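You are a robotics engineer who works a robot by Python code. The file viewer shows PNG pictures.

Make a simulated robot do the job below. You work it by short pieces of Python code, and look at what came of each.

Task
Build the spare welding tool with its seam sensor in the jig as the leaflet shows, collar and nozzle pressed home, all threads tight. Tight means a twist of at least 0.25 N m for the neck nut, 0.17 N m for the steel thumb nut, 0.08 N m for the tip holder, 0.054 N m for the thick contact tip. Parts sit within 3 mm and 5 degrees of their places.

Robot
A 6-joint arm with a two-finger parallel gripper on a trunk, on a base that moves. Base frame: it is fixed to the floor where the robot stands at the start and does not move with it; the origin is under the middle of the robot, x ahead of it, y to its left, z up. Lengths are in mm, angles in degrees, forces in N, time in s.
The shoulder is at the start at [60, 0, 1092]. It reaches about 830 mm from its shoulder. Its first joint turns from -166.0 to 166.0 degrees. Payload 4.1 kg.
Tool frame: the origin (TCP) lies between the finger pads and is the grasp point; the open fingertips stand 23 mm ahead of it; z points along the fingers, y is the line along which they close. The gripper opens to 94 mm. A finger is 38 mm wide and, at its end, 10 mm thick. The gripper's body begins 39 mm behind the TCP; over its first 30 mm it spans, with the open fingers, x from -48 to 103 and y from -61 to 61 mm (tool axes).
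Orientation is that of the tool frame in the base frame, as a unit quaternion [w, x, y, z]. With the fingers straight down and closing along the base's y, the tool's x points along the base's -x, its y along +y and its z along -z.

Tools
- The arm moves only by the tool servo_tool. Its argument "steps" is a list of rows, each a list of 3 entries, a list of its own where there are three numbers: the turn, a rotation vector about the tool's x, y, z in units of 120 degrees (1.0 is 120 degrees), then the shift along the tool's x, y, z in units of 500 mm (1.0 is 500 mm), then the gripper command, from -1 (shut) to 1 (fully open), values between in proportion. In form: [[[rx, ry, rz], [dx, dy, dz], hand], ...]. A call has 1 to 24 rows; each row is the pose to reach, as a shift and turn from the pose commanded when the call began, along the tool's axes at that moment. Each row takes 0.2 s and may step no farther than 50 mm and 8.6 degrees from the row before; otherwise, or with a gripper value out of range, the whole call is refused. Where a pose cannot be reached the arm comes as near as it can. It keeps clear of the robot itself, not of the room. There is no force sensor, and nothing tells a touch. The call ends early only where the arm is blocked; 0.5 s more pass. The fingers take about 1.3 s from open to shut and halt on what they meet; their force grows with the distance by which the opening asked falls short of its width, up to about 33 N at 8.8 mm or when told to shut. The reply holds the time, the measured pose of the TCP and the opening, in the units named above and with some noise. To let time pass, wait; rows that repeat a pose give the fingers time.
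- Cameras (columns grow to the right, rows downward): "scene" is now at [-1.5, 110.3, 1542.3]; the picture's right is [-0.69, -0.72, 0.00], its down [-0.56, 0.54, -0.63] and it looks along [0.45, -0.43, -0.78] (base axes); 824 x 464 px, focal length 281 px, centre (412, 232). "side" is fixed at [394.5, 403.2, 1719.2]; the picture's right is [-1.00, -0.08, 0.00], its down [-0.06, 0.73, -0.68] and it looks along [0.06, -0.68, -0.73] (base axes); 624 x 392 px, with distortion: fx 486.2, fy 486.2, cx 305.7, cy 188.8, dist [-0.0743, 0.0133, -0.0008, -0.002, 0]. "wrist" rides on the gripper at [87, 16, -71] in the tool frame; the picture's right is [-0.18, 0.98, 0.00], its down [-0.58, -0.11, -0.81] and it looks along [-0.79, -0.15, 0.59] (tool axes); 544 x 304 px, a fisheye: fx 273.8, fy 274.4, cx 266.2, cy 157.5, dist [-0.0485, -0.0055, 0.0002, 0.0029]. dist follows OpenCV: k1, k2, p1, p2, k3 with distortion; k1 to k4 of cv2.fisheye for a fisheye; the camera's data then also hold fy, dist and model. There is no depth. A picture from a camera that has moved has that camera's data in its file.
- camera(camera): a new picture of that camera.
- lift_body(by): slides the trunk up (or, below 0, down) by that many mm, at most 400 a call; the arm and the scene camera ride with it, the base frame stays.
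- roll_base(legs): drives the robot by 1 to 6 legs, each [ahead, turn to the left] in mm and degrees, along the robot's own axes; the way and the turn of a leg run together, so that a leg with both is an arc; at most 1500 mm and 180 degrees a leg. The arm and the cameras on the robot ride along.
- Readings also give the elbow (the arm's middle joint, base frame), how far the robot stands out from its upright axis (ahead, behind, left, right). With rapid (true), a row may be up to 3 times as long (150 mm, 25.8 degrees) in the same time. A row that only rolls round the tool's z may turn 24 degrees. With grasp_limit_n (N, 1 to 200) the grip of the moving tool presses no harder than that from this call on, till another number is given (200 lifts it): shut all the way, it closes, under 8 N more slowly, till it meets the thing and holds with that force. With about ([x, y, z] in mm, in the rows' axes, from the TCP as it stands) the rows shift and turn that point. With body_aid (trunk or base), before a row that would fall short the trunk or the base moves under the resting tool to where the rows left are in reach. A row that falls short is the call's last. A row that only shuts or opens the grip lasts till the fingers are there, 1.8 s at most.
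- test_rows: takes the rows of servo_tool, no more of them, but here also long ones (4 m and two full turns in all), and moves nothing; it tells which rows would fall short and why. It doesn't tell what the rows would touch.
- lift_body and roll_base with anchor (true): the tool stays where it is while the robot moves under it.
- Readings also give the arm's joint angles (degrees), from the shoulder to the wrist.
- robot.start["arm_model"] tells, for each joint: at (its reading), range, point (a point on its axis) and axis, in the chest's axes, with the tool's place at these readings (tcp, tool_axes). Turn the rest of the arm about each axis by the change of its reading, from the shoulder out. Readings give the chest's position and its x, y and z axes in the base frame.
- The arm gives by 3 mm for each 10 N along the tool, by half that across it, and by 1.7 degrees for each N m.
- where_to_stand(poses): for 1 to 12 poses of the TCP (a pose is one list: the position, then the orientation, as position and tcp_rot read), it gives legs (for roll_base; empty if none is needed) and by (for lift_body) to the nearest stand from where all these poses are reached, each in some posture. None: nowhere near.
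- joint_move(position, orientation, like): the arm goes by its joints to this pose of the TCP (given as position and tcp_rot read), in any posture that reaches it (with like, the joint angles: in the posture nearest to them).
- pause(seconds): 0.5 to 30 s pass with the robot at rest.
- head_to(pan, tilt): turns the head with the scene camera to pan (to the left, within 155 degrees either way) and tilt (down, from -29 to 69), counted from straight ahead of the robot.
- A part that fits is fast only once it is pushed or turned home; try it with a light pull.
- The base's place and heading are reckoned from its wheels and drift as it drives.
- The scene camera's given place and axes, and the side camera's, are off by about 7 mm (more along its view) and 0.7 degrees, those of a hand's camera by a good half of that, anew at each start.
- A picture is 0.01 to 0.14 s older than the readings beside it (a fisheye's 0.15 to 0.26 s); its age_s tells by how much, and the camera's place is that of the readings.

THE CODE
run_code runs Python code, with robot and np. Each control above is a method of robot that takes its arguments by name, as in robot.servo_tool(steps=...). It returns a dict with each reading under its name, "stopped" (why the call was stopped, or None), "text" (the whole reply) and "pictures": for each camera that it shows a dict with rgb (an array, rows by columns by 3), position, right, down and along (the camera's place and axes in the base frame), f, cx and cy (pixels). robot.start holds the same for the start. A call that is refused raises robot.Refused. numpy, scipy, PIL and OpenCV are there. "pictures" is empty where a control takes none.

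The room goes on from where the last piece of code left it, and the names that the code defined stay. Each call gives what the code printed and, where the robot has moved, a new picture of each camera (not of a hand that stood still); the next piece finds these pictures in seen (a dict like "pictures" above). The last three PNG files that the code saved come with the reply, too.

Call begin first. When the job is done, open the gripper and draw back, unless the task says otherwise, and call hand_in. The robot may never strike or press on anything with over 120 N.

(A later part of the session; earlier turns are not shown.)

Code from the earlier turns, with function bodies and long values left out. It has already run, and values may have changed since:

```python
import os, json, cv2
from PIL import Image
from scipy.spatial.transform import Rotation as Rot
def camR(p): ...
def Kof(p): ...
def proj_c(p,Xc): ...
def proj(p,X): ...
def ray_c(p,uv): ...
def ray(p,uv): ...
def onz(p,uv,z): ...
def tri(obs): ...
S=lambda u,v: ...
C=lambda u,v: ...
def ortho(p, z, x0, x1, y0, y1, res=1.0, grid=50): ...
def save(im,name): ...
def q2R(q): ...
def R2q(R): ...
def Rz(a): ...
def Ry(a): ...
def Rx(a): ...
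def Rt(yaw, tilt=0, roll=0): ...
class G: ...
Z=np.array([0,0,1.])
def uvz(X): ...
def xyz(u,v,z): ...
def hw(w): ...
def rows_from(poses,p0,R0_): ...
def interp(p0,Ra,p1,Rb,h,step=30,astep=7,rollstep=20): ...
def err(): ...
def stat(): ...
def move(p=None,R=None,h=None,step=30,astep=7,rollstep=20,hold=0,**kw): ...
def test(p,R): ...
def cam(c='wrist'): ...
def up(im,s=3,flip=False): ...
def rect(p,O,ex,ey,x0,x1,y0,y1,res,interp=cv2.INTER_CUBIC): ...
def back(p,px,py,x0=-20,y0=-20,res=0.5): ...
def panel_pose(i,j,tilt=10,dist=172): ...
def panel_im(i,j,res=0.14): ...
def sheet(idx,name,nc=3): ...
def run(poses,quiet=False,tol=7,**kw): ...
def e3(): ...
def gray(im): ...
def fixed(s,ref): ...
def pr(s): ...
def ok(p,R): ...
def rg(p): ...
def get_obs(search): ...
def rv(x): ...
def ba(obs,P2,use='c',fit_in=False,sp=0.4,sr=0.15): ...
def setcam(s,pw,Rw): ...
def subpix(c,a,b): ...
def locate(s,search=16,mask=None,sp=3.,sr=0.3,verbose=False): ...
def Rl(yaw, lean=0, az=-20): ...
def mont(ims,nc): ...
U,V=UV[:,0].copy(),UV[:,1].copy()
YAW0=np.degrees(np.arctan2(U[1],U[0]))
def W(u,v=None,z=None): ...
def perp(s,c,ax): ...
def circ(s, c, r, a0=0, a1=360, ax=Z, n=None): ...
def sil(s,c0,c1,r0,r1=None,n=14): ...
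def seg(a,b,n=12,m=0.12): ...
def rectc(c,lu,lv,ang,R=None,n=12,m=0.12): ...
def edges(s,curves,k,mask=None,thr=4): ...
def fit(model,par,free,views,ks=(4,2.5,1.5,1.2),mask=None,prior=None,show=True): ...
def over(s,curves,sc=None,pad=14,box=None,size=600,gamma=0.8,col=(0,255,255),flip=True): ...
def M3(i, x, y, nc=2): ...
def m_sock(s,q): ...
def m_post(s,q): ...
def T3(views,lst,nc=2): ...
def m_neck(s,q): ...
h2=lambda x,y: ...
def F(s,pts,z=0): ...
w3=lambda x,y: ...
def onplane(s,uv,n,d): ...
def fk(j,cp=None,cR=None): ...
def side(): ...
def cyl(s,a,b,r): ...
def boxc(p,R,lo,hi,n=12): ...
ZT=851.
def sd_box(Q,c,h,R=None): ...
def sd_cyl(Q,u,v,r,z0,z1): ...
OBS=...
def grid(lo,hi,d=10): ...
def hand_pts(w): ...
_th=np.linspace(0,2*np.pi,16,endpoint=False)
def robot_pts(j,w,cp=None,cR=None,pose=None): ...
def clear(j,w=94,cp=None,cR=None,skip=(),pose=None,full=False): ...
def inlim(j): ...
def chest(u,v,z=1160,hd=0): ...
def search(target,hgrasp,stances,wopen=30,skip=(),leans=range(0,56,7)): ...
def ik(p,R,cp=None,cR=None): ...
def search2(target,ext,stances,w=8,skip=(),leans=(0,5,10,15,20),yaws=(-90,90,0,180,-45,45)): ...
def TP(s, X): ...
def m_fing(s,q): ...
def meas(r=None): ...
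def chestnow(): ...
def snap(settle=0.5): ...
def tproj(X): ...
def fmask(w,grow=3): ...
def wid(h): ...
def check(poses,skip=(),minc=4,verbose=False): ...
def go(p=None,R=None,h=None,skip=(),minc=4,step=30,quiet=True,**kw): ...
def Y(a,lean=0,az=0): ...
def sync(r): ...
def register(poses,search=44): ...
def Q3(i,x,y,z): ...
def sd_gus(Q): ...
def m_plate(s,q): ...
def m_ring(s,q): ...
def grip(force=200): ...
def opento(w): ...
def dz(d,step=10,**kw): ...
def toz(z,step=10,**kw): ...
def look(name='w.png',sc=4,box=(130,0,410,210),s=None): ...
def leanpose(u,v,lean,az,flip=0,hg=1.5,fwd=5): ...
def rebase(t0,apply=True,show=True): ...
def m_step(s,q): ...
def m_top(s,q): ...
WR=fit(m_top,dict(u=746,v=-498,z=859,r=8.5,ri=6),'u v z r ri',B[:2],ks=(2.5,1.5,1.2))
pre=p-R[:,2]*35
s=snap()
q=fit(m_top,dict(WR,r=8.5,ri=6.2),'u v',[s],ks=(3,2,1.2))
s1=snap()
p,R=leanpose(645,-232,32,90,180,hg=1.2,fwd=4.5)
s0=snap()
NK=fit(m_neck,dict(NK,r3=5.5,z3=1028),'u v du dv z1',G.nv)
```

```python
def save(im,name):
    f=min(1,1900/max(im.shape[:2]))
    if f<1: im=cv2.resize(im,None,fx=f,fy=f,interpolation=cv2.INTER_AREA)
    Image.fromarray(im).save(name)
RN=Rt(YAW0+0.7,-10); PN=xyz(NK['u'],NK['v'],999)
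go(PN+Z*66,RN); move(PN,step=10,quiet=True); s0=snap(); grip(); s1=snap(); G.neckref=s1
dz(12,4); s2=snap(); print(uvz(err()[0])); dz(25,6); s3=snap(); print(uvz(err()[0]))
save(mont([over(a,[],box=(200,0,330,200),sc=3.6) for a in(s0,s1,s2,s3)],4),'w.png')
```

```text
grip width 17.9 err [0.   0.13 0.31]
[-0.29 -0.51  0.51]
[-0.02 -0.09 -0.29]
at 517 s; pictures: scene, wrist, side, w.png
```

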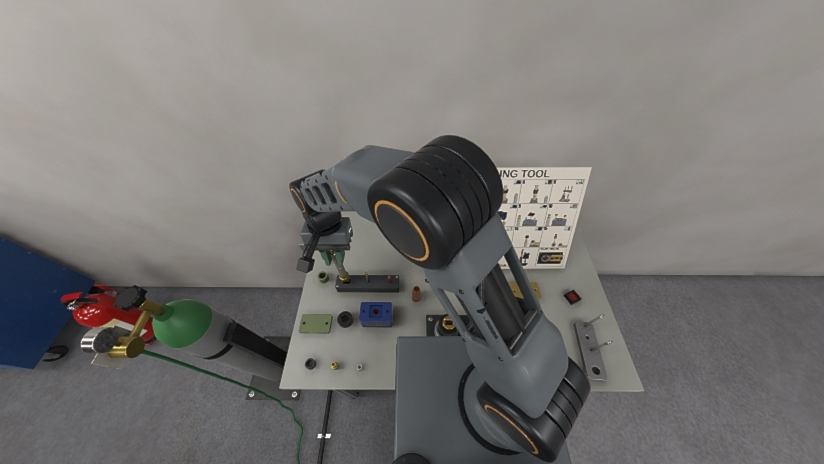

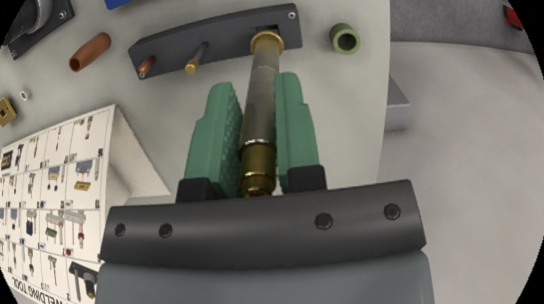

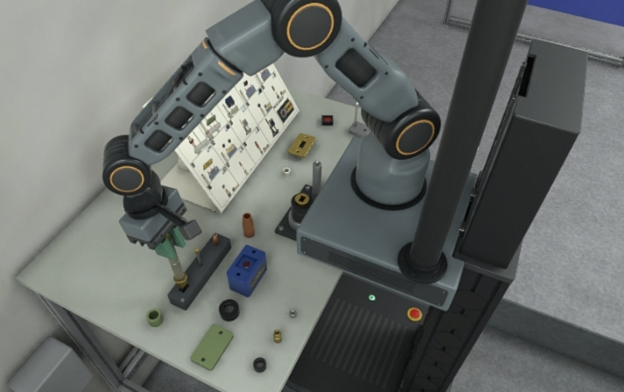

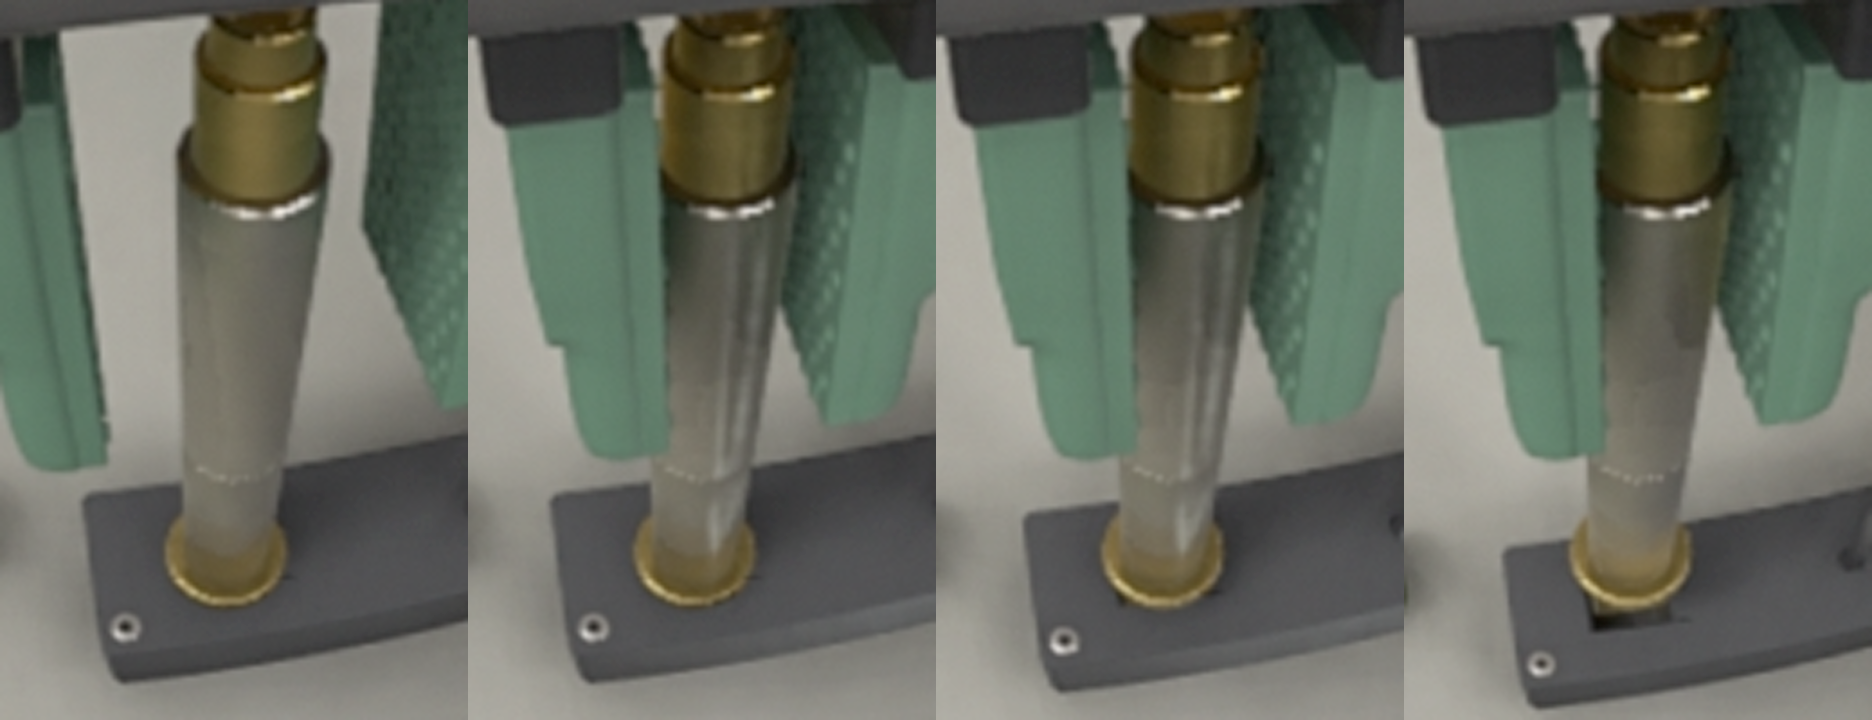

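```python
del OBS['neck']
NAX=RN.T@(-Z)   # neck axis in tool frame, toward its foot
G.held=np.vstack([NAX*t+[9*np.cos(a),9*np.sin(a),0] for t in np.arange(30,146,10) for a in _th[::2]])
go(G.p+Z*100)
R=Rt(YAW0,-10); R=Rz(YAW0+60)@Ry(-55)@Rz(-YAW0-60)@Rt(YAW0+60,-10)
p=xyz(620,150,1400); print(check(interp(G.p,G.R,p,R,G.h,12,6)))
R2=Y(0,0); 
go(xyz(640,150,1330),RN)
robot.head_to(pan=25,tilt=35)
out=[]
for R in [Rz(YAW0)@Rx(45)@Rz(-YAW0)@RN, Rz(YAW0)@Rx(-50)@Rz(-YAW0)@RN]:
    c=check(interp(G.p,G.R,xyz(640,150,1400),R,G.h,12,6)); print(c)
```

```text
(87.6, 'liner', 'held', array([ 662.78,  167.9 , 1147.48]))
(110.8, 'box', 'upper', array([ 640.  ,  150.  , 1338.75]))
(-99, 'limit', array([ 640.  ,  150.  , 1353.33]), array([-51.27,  22.82,   0.  ,  58.17,  -2.39, 118.33,  52.27]))
at 521 s; pictures: scene, wrist, side
```

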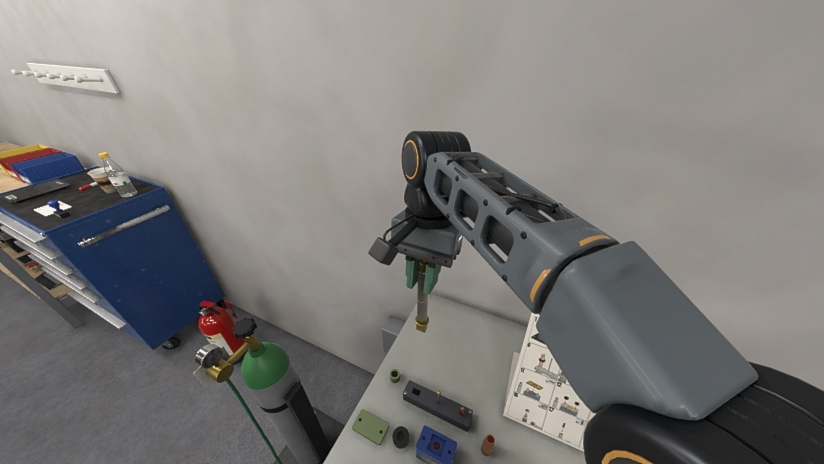

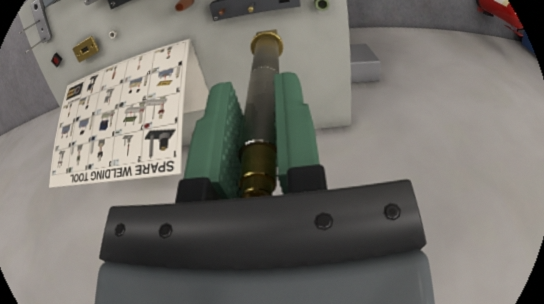

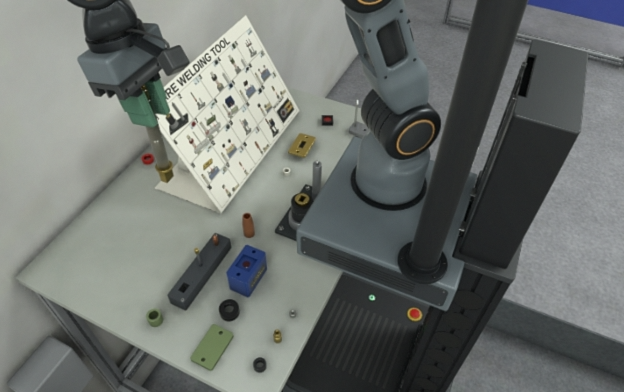

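```python
def scene():
    s=cam('scene'); setcam(s,G.DR@s['position']+G.Dt,G.DR@camR(s)); return s
def neck_curves(s,p,R,L=20):
    Q=R@RN.T; ax=Q@(-Z); f0=p+ax*120
    return [circ(s,p+ax*117,13,ax=ax)]+boxc(f0,Q@Rz(YAW0+0.7),(-5.75,-8.75,-L),(5.75,8.75,0),6)
ims=[]
for p,R in [(xyz(520,260,1420),Rz(YAW0)@Rx(50)@Rz(-YAW0)@RN)]:
    print(go(p,R)); robot.head_to(pan=50,tilt=25); G.last=robot.pause(seconds=0.5)
    a=side(); b=scene()
    ims+=[over(a,neck_curves(a,G.p,G.R),pad=25,size=800,flip=False),over(b,neck_curves(b,G.p,G.R),pad=20,size=800,flip=False)]
save(mont(ims,2),'w.png')
```

```text
(110.8, 'box', 'upper', array([ 632.5 ,  156.88, 1335.62]))
at 525 s; pictures: scene, wrist, side, w.png
```

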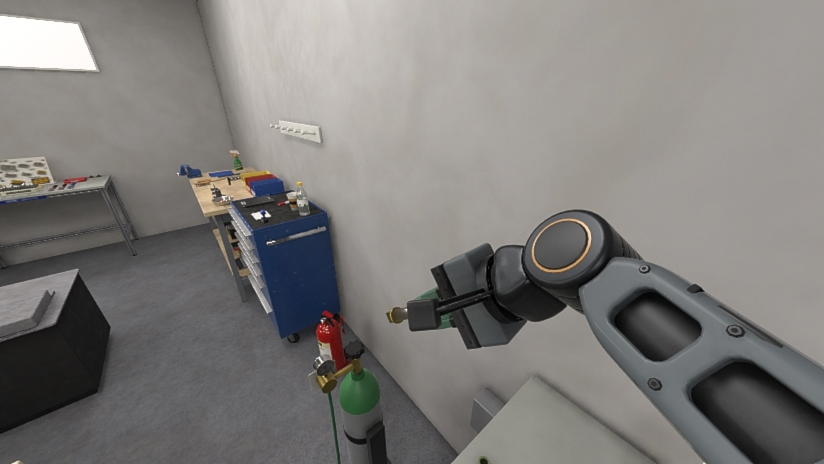

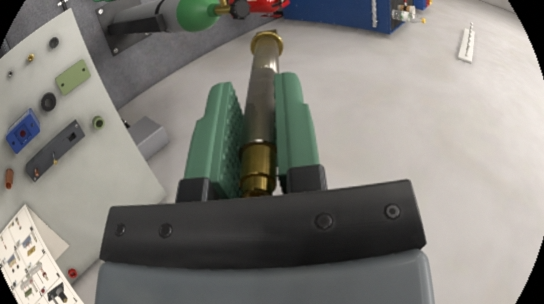

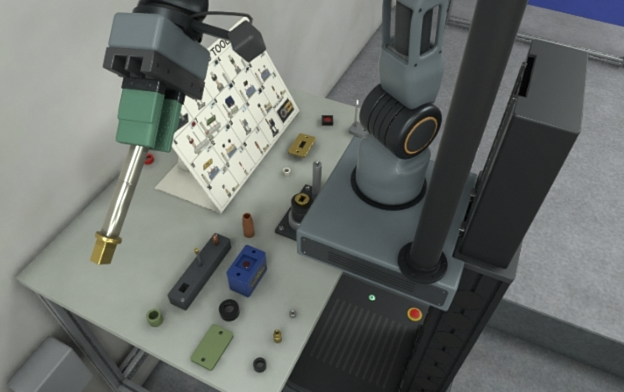

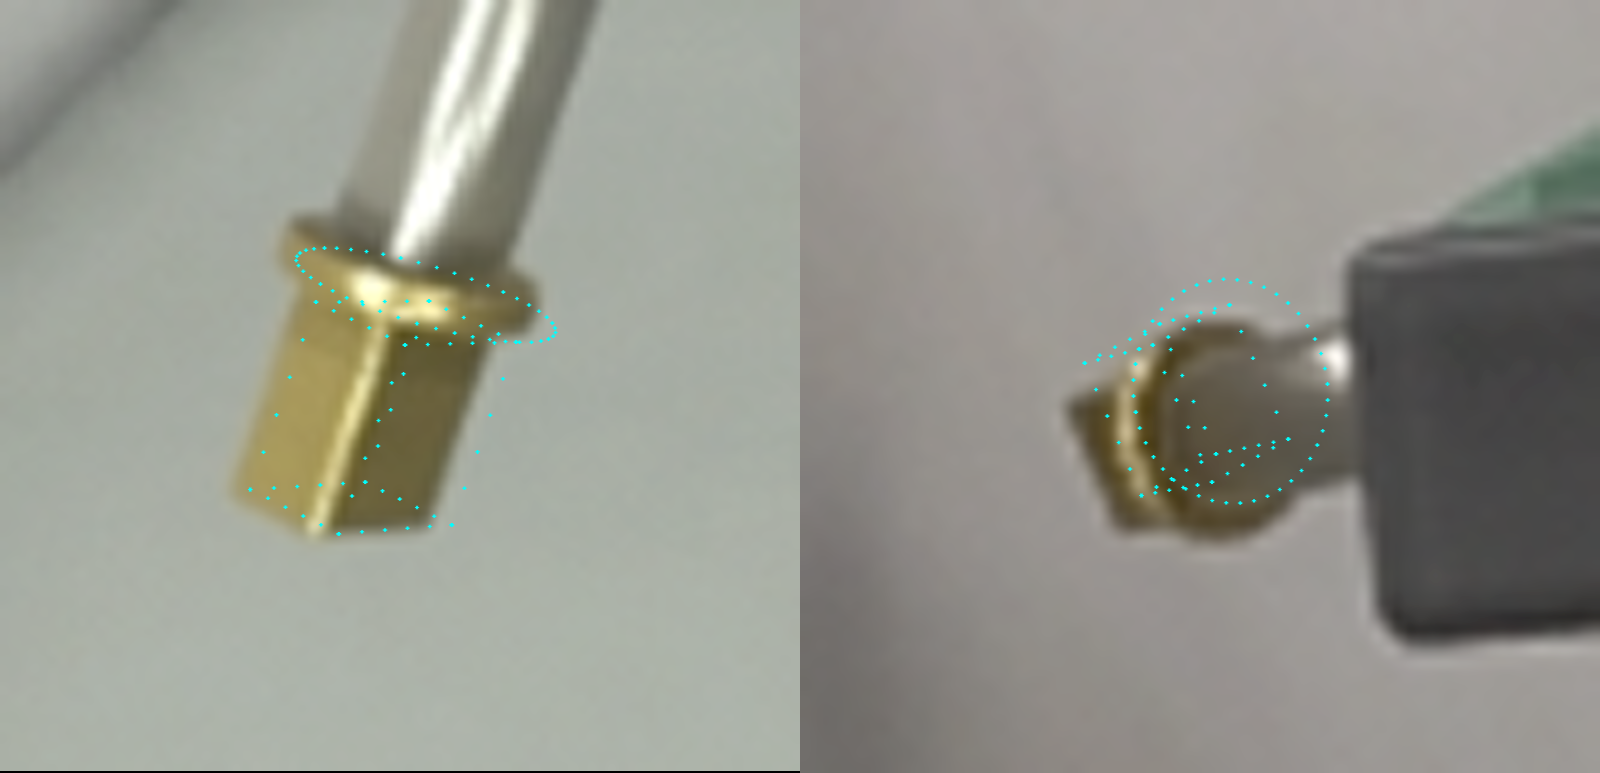

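```python
robot.head_to(pan=0,tilt=55)
go(xyz(640,150,1330),RN); go(xyz(800,150,1100)); go(xyz(800,150,1003))
def ez(s): return uvz(s['mp']-s['cp'])
for z in np.arange(998,988.9,-1.0):
    toz(z); s=snap(); e=ez(s); print(z,e,Rot.from_matrix(s['eR']@s['cR'].T).as_rotvec(degrees=True))
    if e[2]>2.2: break
s4=snap(); toz(1003); s5=snap()
save(mont([over(a,[],box=(200,0,330,200),sc=3.6) for a in(s3,s4,s5)],4),'w.png')
```

```text
998.0 [ 0.21 -0.7  -0.45] [ 0.24 -0.11  0.12]
997.0 [-0.1  -0.29 -0.35] [ 0.24 -0.11  0.11]
996.0 [ 0.03 -0.48 -0.6 ] [ 0.17 -0.07  0.08]
995.0 [ 0.84 -1.9  -0.65] [ 0.23 -0.11  0.05]
994.0 [-0.58 -1.01 -0.58] [ 0.27 -0.08  0.05]
993.0 [-0.53 -0.87 -0.06] [ 0.21 -0.07  0.05]
992.0 [-0.56 -0.8   0.95] [ 0.18 -0.07  0.05]
991.0 [ 0.12 -0.12  1.8 ] [ 0.09 -0.12  0.01]
990.0 [ 0.12 -0.72  2.7 ] [ 0.07 -0.11  0.01]
at 543 s; pictures: scene, wrist, side, w.png
```

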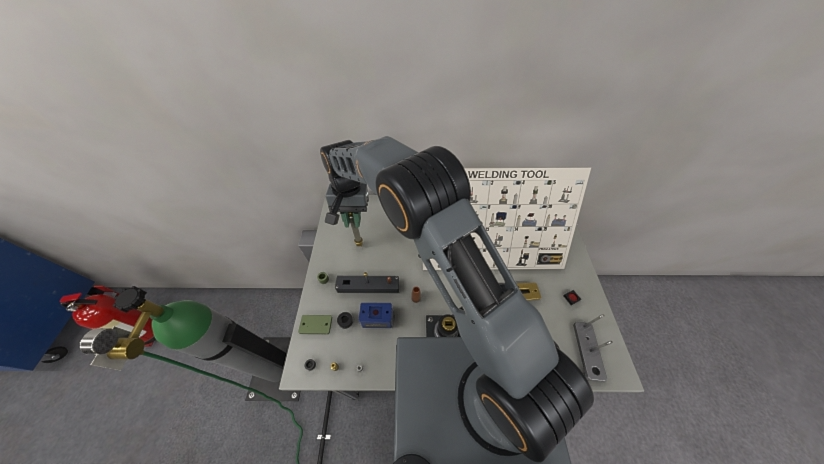

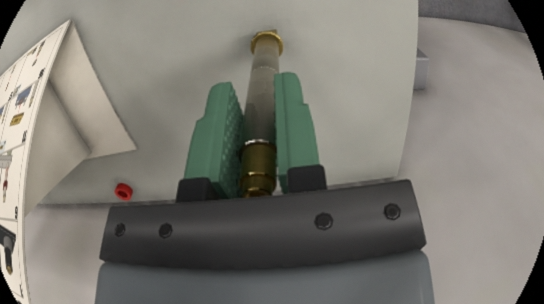

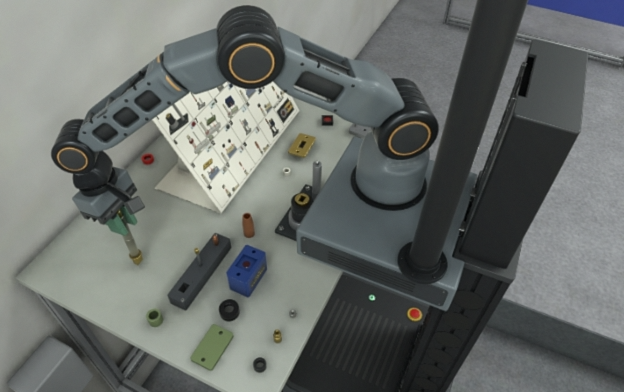

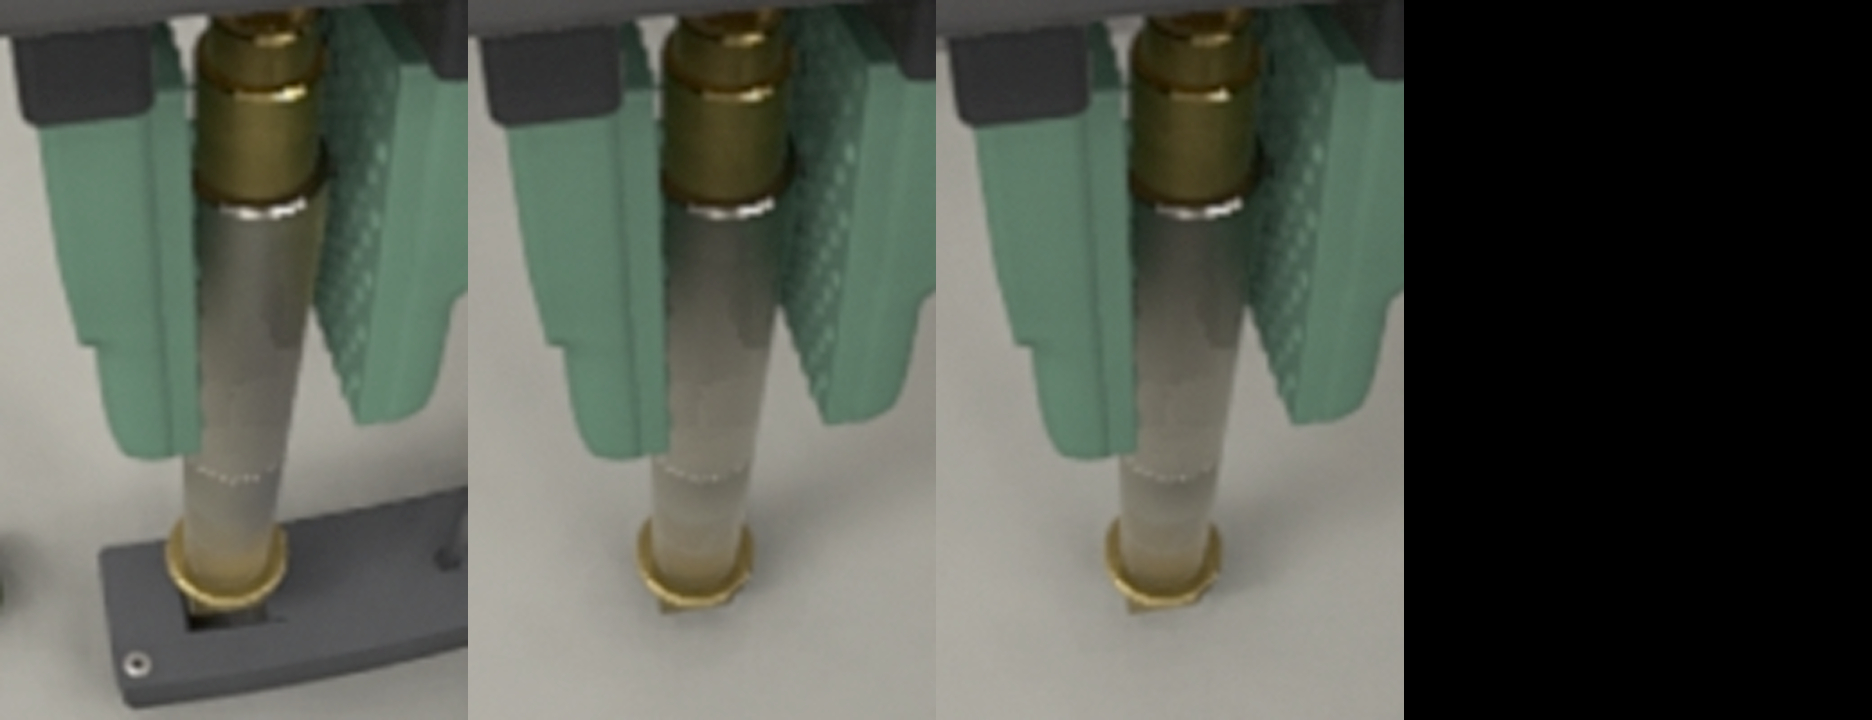

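```python
FOOT=141.8
def pusher(u,v,dirn,lean,az=0,hg=1.5):
    # foot centre at (u,v); wide face looks toward azimuth dirn
    L=Rz(YAW0+az)@Ry(-lean)@Rz(-YAW0-az); Q=L@Rz(dirn-180-0.7); R=Q@RN
    low=max(-(Q@Rz(YAW0+0.7)@np.array([a*5.75,b*8.75,0]))[2] for a in(-1,1) for b in(-1,1))
    return xyz(u,v,ZT+hg+low)+L@Z*FOOT,R
def cl(p,R,w=18,skip=('table',)):
    cp,cR=chestnow(); j=ik(p,R,cp,cR)
    return clear(j,w,cp,cR,skip,full=True)[:3] if inlim(j) else None
for hg in(1.5,18):
  for lean in (10,11,12,13,14):
    print(hg,lean,cl(*pusher(987,-137,90,lean,hg=hg)),'|',cl(*pusher(981,-350,270,lean,hg=hg)))
for v in(-100,-60,-20,20,60):
    print(v,[(d,max((cl(*pusher(985,v,d,l))[0],l) for l in range(10,28,2))) for d in(90,105,120,135,150)])
```

```text
1.5 10 [(8.6, 'wall', 'hand'), (22.1, 'leaflet', 'hand'), (40.5, 'gusset', 'hand')] | [(12.2, 'leaflet', 'hand'), (15.0, 'wall', 'hand'), (30.6, 'gusset', 'hand')]
1.5 11 [(11.8, 'wall', 'hand'), (19.3, 'leaflet', 'hand'), (37.2, 'gusset', 'hand')] | [(9.4, 'leaflet', 'hand'), (18.2, 'wall', 'hand'), (27.4, 'gusset', 'hand')]
1.5 12 [(14.9, 'wall', 'hand'), (16.7, 'leaflet', 'hand'), (34.0, 'gusset', 'hand')] | [(6.8, 'leaflet', 'hand'), (21.3, 'wall', 'hand'), (24.1, 'gusset', 'hand')]
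1.5 13 [(14.1, 'leaflet', 'hand'), (18.1, 'wall', 'hand'), (30.8, 'gusset', 'hand')] | [(4.2, 'leaflet', 'hand'), (20.9, 'gusset', 'hand'), (24.5, 'wall', 'hand')]
1.5 14 [(9.6, 'leaflet', 'flange'), (21.3, 'wall', 'hand'), (27.6, 'gusset', 'hand')] | [(-0.1, 'leaflet', 'flange'), (17.6, 'gusset', 'hand'), (27.7, 'wall', 'hand')]
18 10 [(8.6, 'wall', 'hand'), (13.9, 'leaflet', 'hand'), (44.9, 'gusset', 'hand')] | [(3.9, 'leaflet', 'hand'), (15.0, 'wall', 'hand'), (35.1, 'gusset', 'hand')]
18 11 [(11.1, 'leaflet', 'hand'), (11.8, 'wall', 'hand'), (41.7, 'gusset', 'hand')] | [(1.2, 'leaflet', 'hand'), (18.2, 'wall', 'hand'), (31.8, 'gusset', 'hand')]
18 12 [(8.4, 'leaflet', 'hand'), (14.9, 'wall', 'hand'), (38.5, 'gusset', 'hand')] | [(-1.5, 'leaflet', 'hand'), (21.3, 'wall', 'hand'), (28.6, 'gusset', 'hand')]
18 13 [(5.8, 'leaflet', 'hand'), (18.1, 'wall', 'hand'), (35.2, 'gusset', 'hand')] | [(-2.4, 'leaflet', 'hand'), (24.5, 'wall', 'hand'), (25.3, 'gusset', 'hand')]
18 14 [(3.3, 'leaflet', 'hand'), (21.3, 'wall', 'hand'), (32.0, 'gusset', 'hand')] | [(-2.8, 'leaflet', 'hand'), (22.1, 'gusset', 'hand'), (27.7, 'wall', 'hand')]
-100 [(90, ((15.7, 'leaflet', 'hand'), 12)), (105, ((9.4, 'leaflet', 'hand'), 14)), (120, ((6.4, 'leaflet', 'hand'), 16)), (135, ((6.7, 'leaflet', 'hand'), 16)), (150, ((-1.7, 'leaflet', 'hand'), 14))]
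-60 [(90, ((16.5, 'leaflet', 'hand'), 12)), (105, ((10.2, 'leaflet', 'hand'), 14)), (120, ((7.2, 'leaflet', 'hand'), 16)), (135, ((9.5, 'wall', 'hand'), 16)), (150, ((13.3, 'wall', 'hand'), 16))]
-20 [(90, ((16.5, 'wall', 'hand'), 12)), (105, ((11.2, 'wall', 'hand'), 14)), (120, ((8.5, 'leaflet', 'hand'), 16)), (135, ((9.3, 'wall', 'hand'), 16)), (150, ((13.2, 'leaflet', 'flange'), 18))]
20 [(90, ((22.6, 'wall', 'hand'), 14)), (105, ((17.5, 'wall', 'hand'), 16)), (120, ((17.3, 'wall', 'hand'), 18)), (135, ((20.6, 'leaflet', 'flange'), 20)), (150, ((20.3, 'leaflet', 'hand'), 20))]
60 [(90, ((35.2, 'wall', 'hand'), 18)), (105, ((34.3, 'leaflet', 'wrist'), 26)), (120, ((36.3, 'leaflet', 'hand'), 24)), (135, ((36.0, 'leaflet', 'hand'), 26)), (150, ((43.3, 'leaflet', 'hand'), 26))]
at 543 s; pictures: none, as the robot has not moved
```

```python
go(xyz(820,120,1060),Rz(-45)@RN)
print(go(*pusher(960,90,90,11,hg=40))); print(go(*pusher(987,40,90,11,hg=20),step=15)); s0=snap(); print(ez(s0))
ims=[]
for v in(-10,-50,-90,-142):
    c=go(*pusher(987,v,90,11,hg=20),step=10); s=snap(); print(c,ez(s),Rot.from_matrix(s['eR']@s['cR'].T).as_rotvec(degrees=True)); ims.append(s)
    if np.linalg.norm(ez(s))>3: break
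RD=dict(u=987,v=-112,z=862.5,h=11.5,r=14,ri=9.2)
RD=fit(m_ring,RD,'u v z r ri',[ims[0],ims[1],G.bv[1],G.sv[0]],ks=(3,2,1.5))
save(mont([over(a,m_ring(a,RD),box=(200,0,330,120),sc=3.6) for a in ims],4),'w.png')
```

```text
(37.8, 'wall', 'hand', array([ 932.94,   90.  , 1031.86]))
(11.0, 'wall', 'hand', array([ 959.94,   40.  , 1011.86]))
[-0.15 -1.08  0.42]
(11.0, 'wall', 'hand', array([ 959.94,   30.  , 1011.86])) [-1.26  0.58 -0.74] [0.08 0.17 0.05]
(11.2, 'wall', 'hand', array([ 959.94,  -20.  , 1011.86])) [-0.61 -0.39 -0.79] [0.06 0.14 0.  ]
(11.1, 'leaflet', 'hand', array([ 959.94,  -90.  , 1011.86])) [0.38 0.2  0.95] [-0.03  0.06 -0.02]
(10.0, 'leaflet', 'hand', array([ 959.94, -142.  , 1011.86])) [-0.39  0.33  0.  ] [-0.01  0.14  0.03]
u=986.53(0.11) v=-112.79(0.10) z=861.72(0.13) r=14.42(0.08) ri=8.68(0.13) | n 133/284 med 0.16 px
at 556 s; pictures: scene, wrist, side, w.png
```

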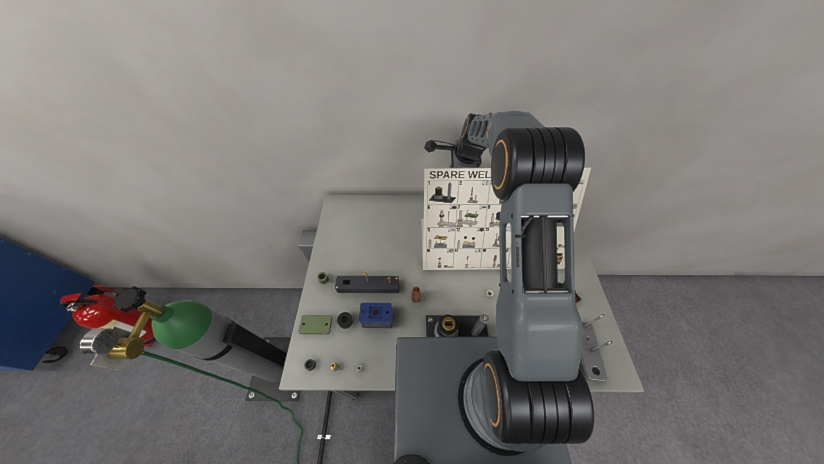

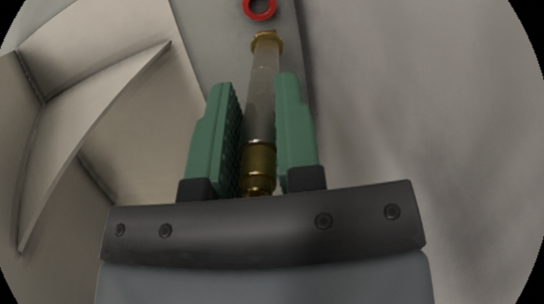

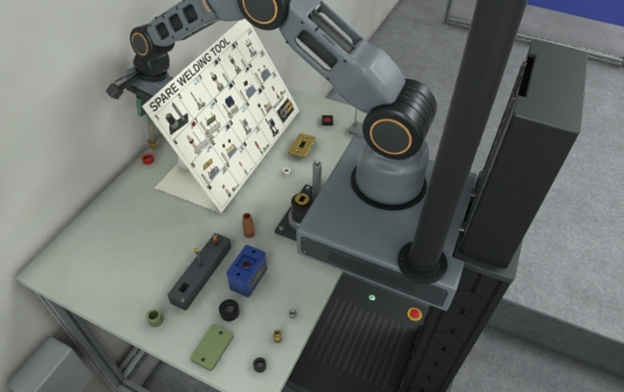

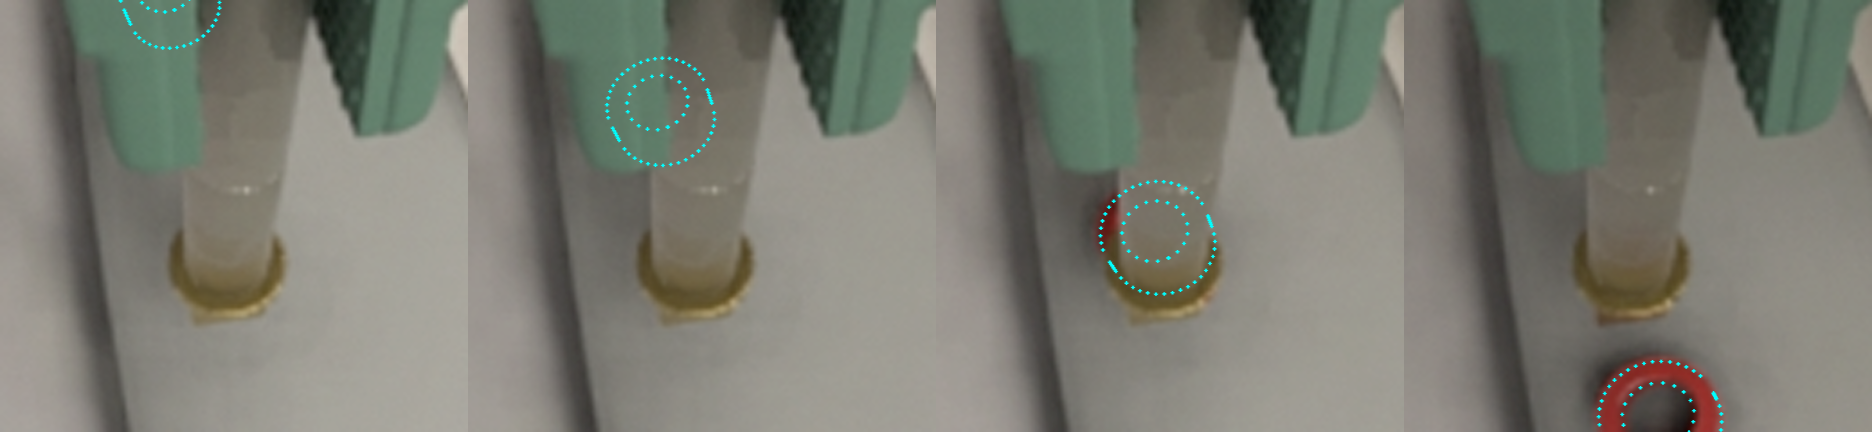

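```python
def m_face(s,q):
    c=W(q['u'],q['v'],q['z']); return [circ(s,c,q['r'],n=40),circ(s,c,q['ri'],n=30)]
def pmask(s):
    m=s['mask'].copy(); cv2.circle(m,(267,42),18,0,-1); m[42:,245:290]=0; s['mask']=m; return s
go(*pusher(987,-140,90,12),step=5,skip=('table',))
ims=[]; q=dict(RD,r=14.4,ri=9); foot=np.array([987.,-140])
def push(q,dirn,dist,lean,az=0,hg=1.5):
    d=np.array([np.cos(np.radians(dirn)),np.sin(np.radians(dirn))]); c=np.array([q['u'],q['v']])
    a=c-d*(q['r']+5.75+2.5); go(*pusher(*a,dirn,lean,az,hg),step=5,skip=('table',),minc=6)
    b=c+d*dist-d*(q['r']+5.75); cc=go(*pusher(*b,dirn,lean,az,hg),step=5,skip=('table',),minc=6)
    go(*pusher(*(b-d*3),dirn,lean,az,hg),step=5,skip=('table',),minc=6)
    s=pmask(snap()); g=c+d*dist; q=fit(m_face,dict(q,u=g[0],v=g[1]),'u v',[s],ks=(5,3,1.5)); print('   ',cc[:3],ez(s)); ims.append(over(s,m_face(s,q),box=(225,0,305,60),sc=5.5)); return q
for k in range(4): q=push(q,90,25 if k else 12,12)
save(mont(ims,4),'w.png')
```

```text
u=987.55(0.11) v=-100.09(0.13) | n 49/70 med 0.28 px
    (15.2, 'wall', 'hand') [-0.22 -0.43 -1.5 ]
u=988.02(0.13) v=-73.96(0.14) | n 49/70 med 0.28 px
    (14.1, 'wall', 'hand') [ 0.1   0.22 -0.35]
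u=987.59(0.13) v=-48.36(0.14) | n 49/70 med 0.35 px
    (13.5, 'wall', 'hand') [-0.01 -0.11  0.23]
u=988.54(0.09) v=-23.07(0.16) | n 50/70 med 0.30 px
    (13.9, 'wall', 'hand') [ 0.61 -0.19 -0.92]
at 569 s; pictures: scene, wrist, side, w.png
```

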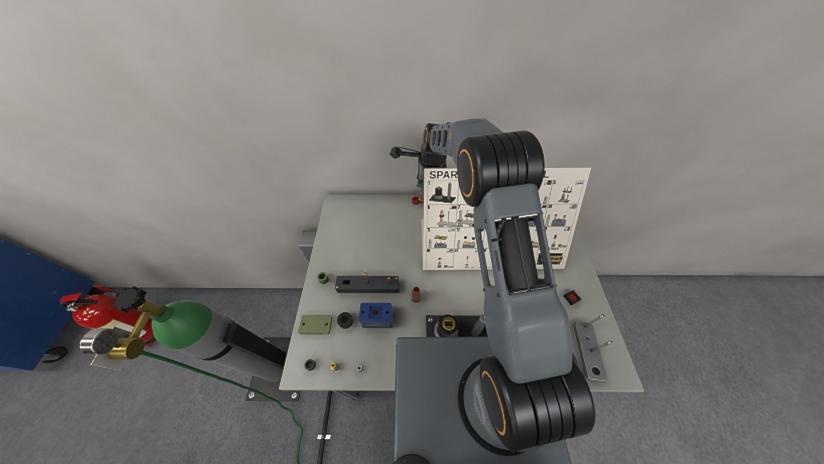

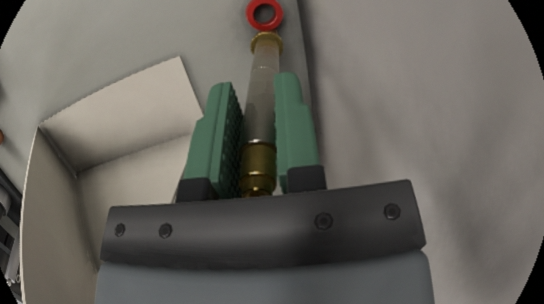

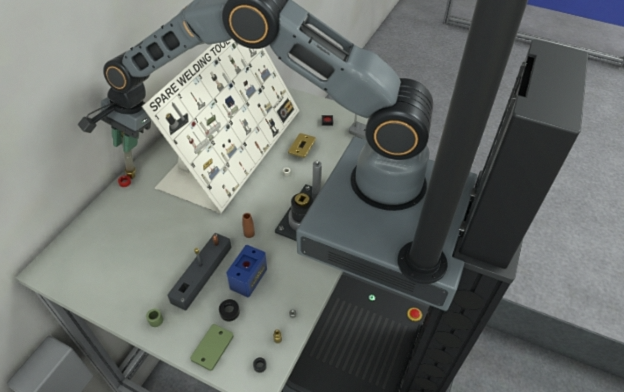

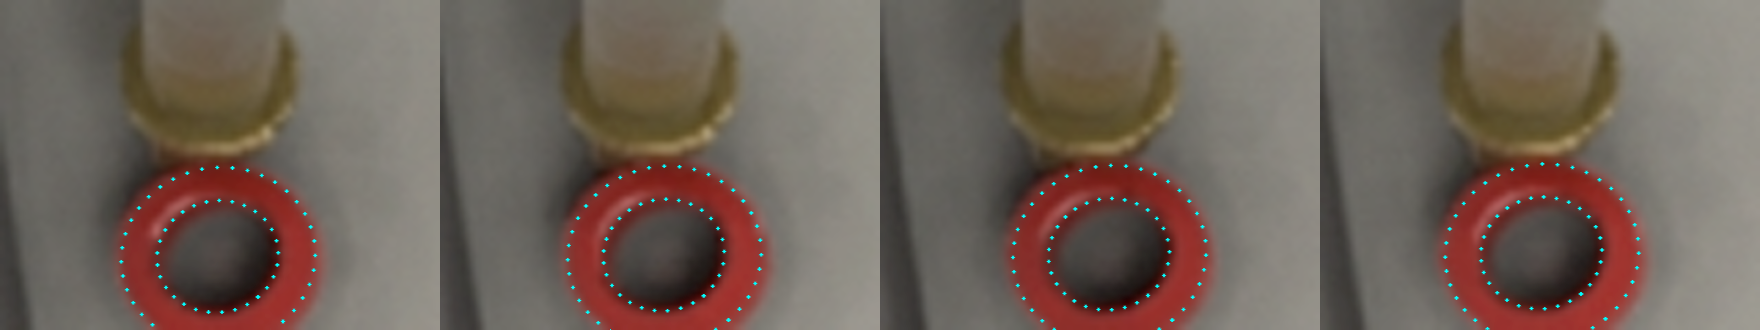

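```python
ims=[]; q['r']=15
for d,dist,l in[(90,35,12),(90,30,13),(90,20,14),(108,20,17),(126,20,20),(144,25,22),(155,30,22),(155,30,20)]: q=push(q,d,dist,l)
RD=q; save(mont(ims,4),'w.png'); go(G.p+Z*30,step=8,skip=('table',))
for u,v in[(981,-350),(981,-400),(981,-440),(981,-480),(975,-500),(960,-510),(940,-510)]:
    print(u,v,[(d,max(((cl(*pusher(u,v,d,l,az)) or [(-99,)])[0][0],l,az) for l in range(8,26,2) for az in(0,30))) for d in(270,250,230,210,190)])
```

```text
u=987.62(0.11) v=11.80(0.11) | n 51/70 med 0.31 px
    (12.8, 'wall', 'hand') [-0.35 -1.03 -1.14]
u=987.77(0.13) v=41.63(0.12) | n 51/70 med 0.40 px
    (16.7, 'wall', 'hand') [ 0.35 -0.36 -0.56]
u=988.18(0.10) v=61.01(0.11) | n 49/70 med 0.30 px
    (19.7, 'wall', 'hand') [ 0.   -0.46 -0.81]
u=981.85(0.10) v=80.60(0.10) | n 47/70 med 0.34 px
    (11.8, 'wall', 'hand') [ 0.28 -1.16 -0.5 ]
u=969.26(0.11) v=97.74(0.15) | n 50/70 med 0.39 px
    (18.4, 'wall', 'hand') [ 0.16 -0.44 -0.69]
u=948.97(0.09) v=115.18(0.12) | n 54/70 med 0.29 px
    (34.5, 'wall', 'hand') [-0.01 -1.73 -0.59]
u=919.21(0.10) v=128.10(0.13) | n 54/70 med 0.33 px
    (56.8, 'wall', 'held') [ 0.65 -2.09 -1.24]
u=890.62(0.11) v=143.20(0.12) | n 53/70 med 0.28 px
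    (82.5, 'wall', 'hand') [-0.02 -1.46 -0.38]
981 -350 [(270, (12.2, 10, 0)), (250, (2.5, 14, 30)), (230, (-2.1, 12, 0)), (210, (-5.1, 10, 30)), (190, (-2.9, 8, 30))]
981 -400 [(270, (11.4, 10, 30)), (250, (5.1, 14, 30)), (230, (0.2, 18, 30)), (210, (-4.9, 10, 30)), (190, (-2.4, 8, 30))]
981 -440 [(270, (11.6, 10, 30)), (250, (5.0, 12, 0)), (230, (3.9, 16, 30)), (210, (11.6, 16, 30)), (190, (-0.1, 22, 30))]
981 -480 [(270, (13.7, 10, 0)), (250, (12.8, 16, 30)), (230, (13.4, 18, 30)), (210, (13.7, 24, 30)), (190, (18.3, 18, 30))]
975 -500 [(270, (21.8, 16, 30)), (250, (20.1, 24, 30)), (230, (19.7, 18, 30)), (210, (26.3, 24, 30)), (190, (30.8, 24, 30))]
960 -510 [(270, (27.0, 24, 30)), (250, (18.9, 18, 30)), (230, (21.7, 24, 30)), (210, (26.3, 24, 30)), (190, (36.7, 24, 30))]
940 -510 [(270, (25.9, 24, 30)), (250, (10.7, 24, 30)), (230, (13.5, 20, 30)), (210, (21.8, 24, 30)), (190, (31.7, 24, 30))]
at 598 s; pictures: scene, wrist, side, w.png
```

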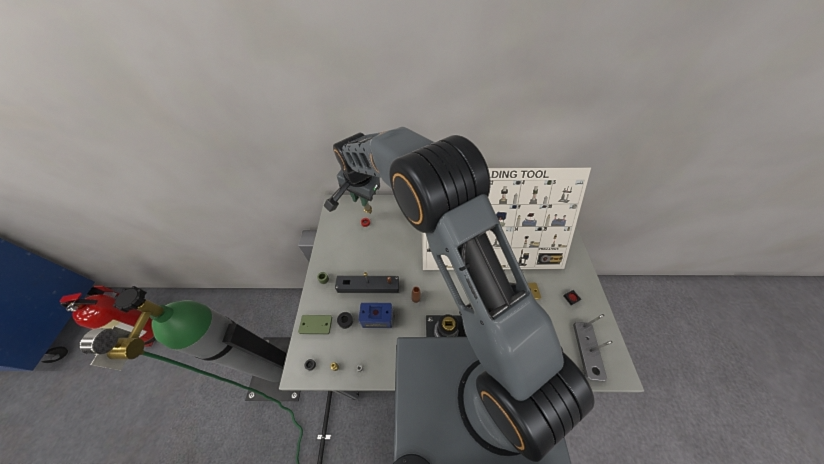

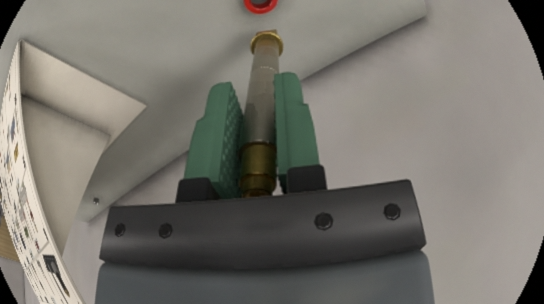

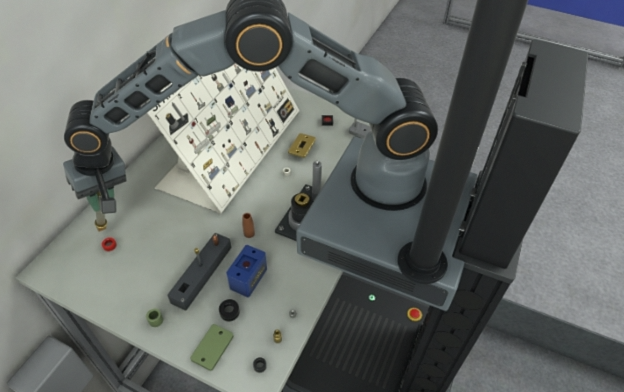

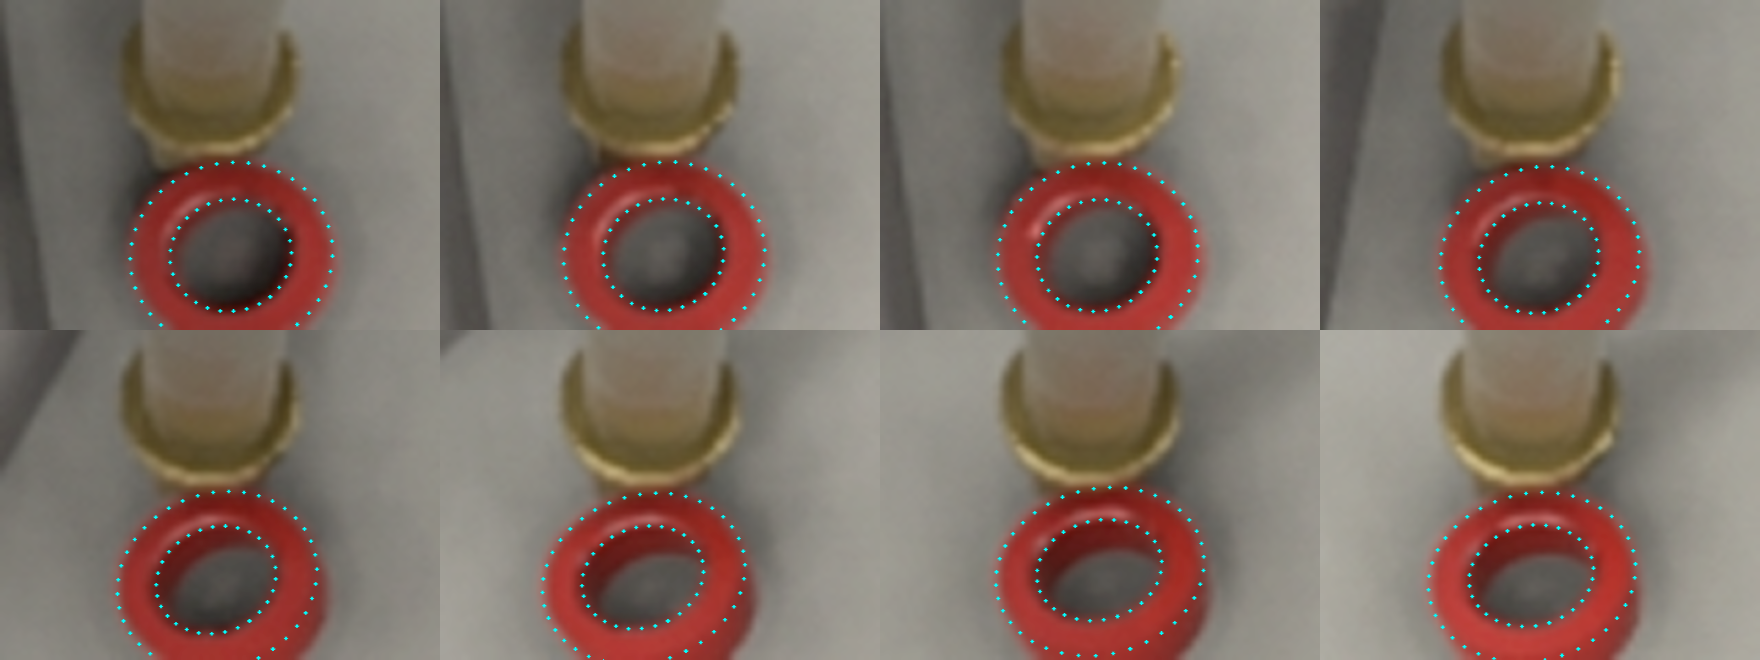

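```python
go(xyz(800,80,1150),RN); go(xyz(720,-100,1200)); go(xyz(720,-400,1200)); go(xyz(790,-570,1120),Rz(50)@RN)
print(go(*pusher(930,-570,270,10,hg=40)))
for l in(8.5,9,9.5,10): print(l,cl(*pusher(981,-348,270,l,hg=14)))
print(go(*pusher(975,-545,270,12,hg=16),step=12)); print(go(*pusher(981,-500,270,9.3,hg=14),step=10))
ims=[]
for v in(-460,-420,-380,-346):
    c=go(*pusher(981,v,270,9.3,hg=14),step=8); s=snap(); print(c,ez(s),Rot.from_matrix(s['eR']@s['cR'].T).as_rotvec(degrees=True)); ims.append(s)
    if np.linalg.norm(ez(s))>3: break
S2=dict(u=981,v=-368,z=861,h=10,r=7,ri=3.5)
save(mont([over(a,m_ring(a,S2),box=(220,0,310,90),sc=5) for a in ims],4),'w.png')
```

```text
(45.5, 'leaflet', 'hand', array([ 887.63, -570.  , 1045.68]))
8.5 [(10.2, 'leaflet', 'hand'), (10.3, 'wall', 'hand'), (39.0, 'gusset', 'hand')]
9 [(8.8, 'leaflet', 'hand'), (11.9, 'wall', 'hand'), (37.4, 'gusset', 'hand')]
9.5 [(7.4, 'leaflet', 'hand'), (13.5, 'wall', 'hand'), (35.8, 'gusset', 'hand')]
10 [(6.0, 'leaflet', 'hand'), (15.0, 'wall', 'hand'), (34.1, 'gusset', 'hand')]
(28.0, 'wall', 'hand', array([ 945.52, -545.  , 1007.52]))
(9.2, 'leaflet', 'hand', array([ 954.94, -511.25, 1006.64]))
(7.3, 'leaflet', 'hand', array([ 958.08, -460.  , 1006.35])) [-0.44  0.02 -0.04] [-0.2  -0.1  -0.26]
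(5.9, 'leaflet', 'hand', array([ 958.08, -450.  , 1006.35])) [ 0.9  -1.38 -1.26] [-0.12 -0.18 -0.16]
(6.7, 'leaflet', 'hand', array([ 958.08, -410.  , 1006.35])) [ 0.09 -0.91  0.42] [-0.17 -0.19 -0.23]
(7.6, 'leaflet', 'hand', array([ 958.08, -368.67, 1006.35])) [ 0.3  -0.67 -1.27] [-0.18 -0.12 -0.24]
at 618 s; pictures: scene, wrist, side, w.png
```

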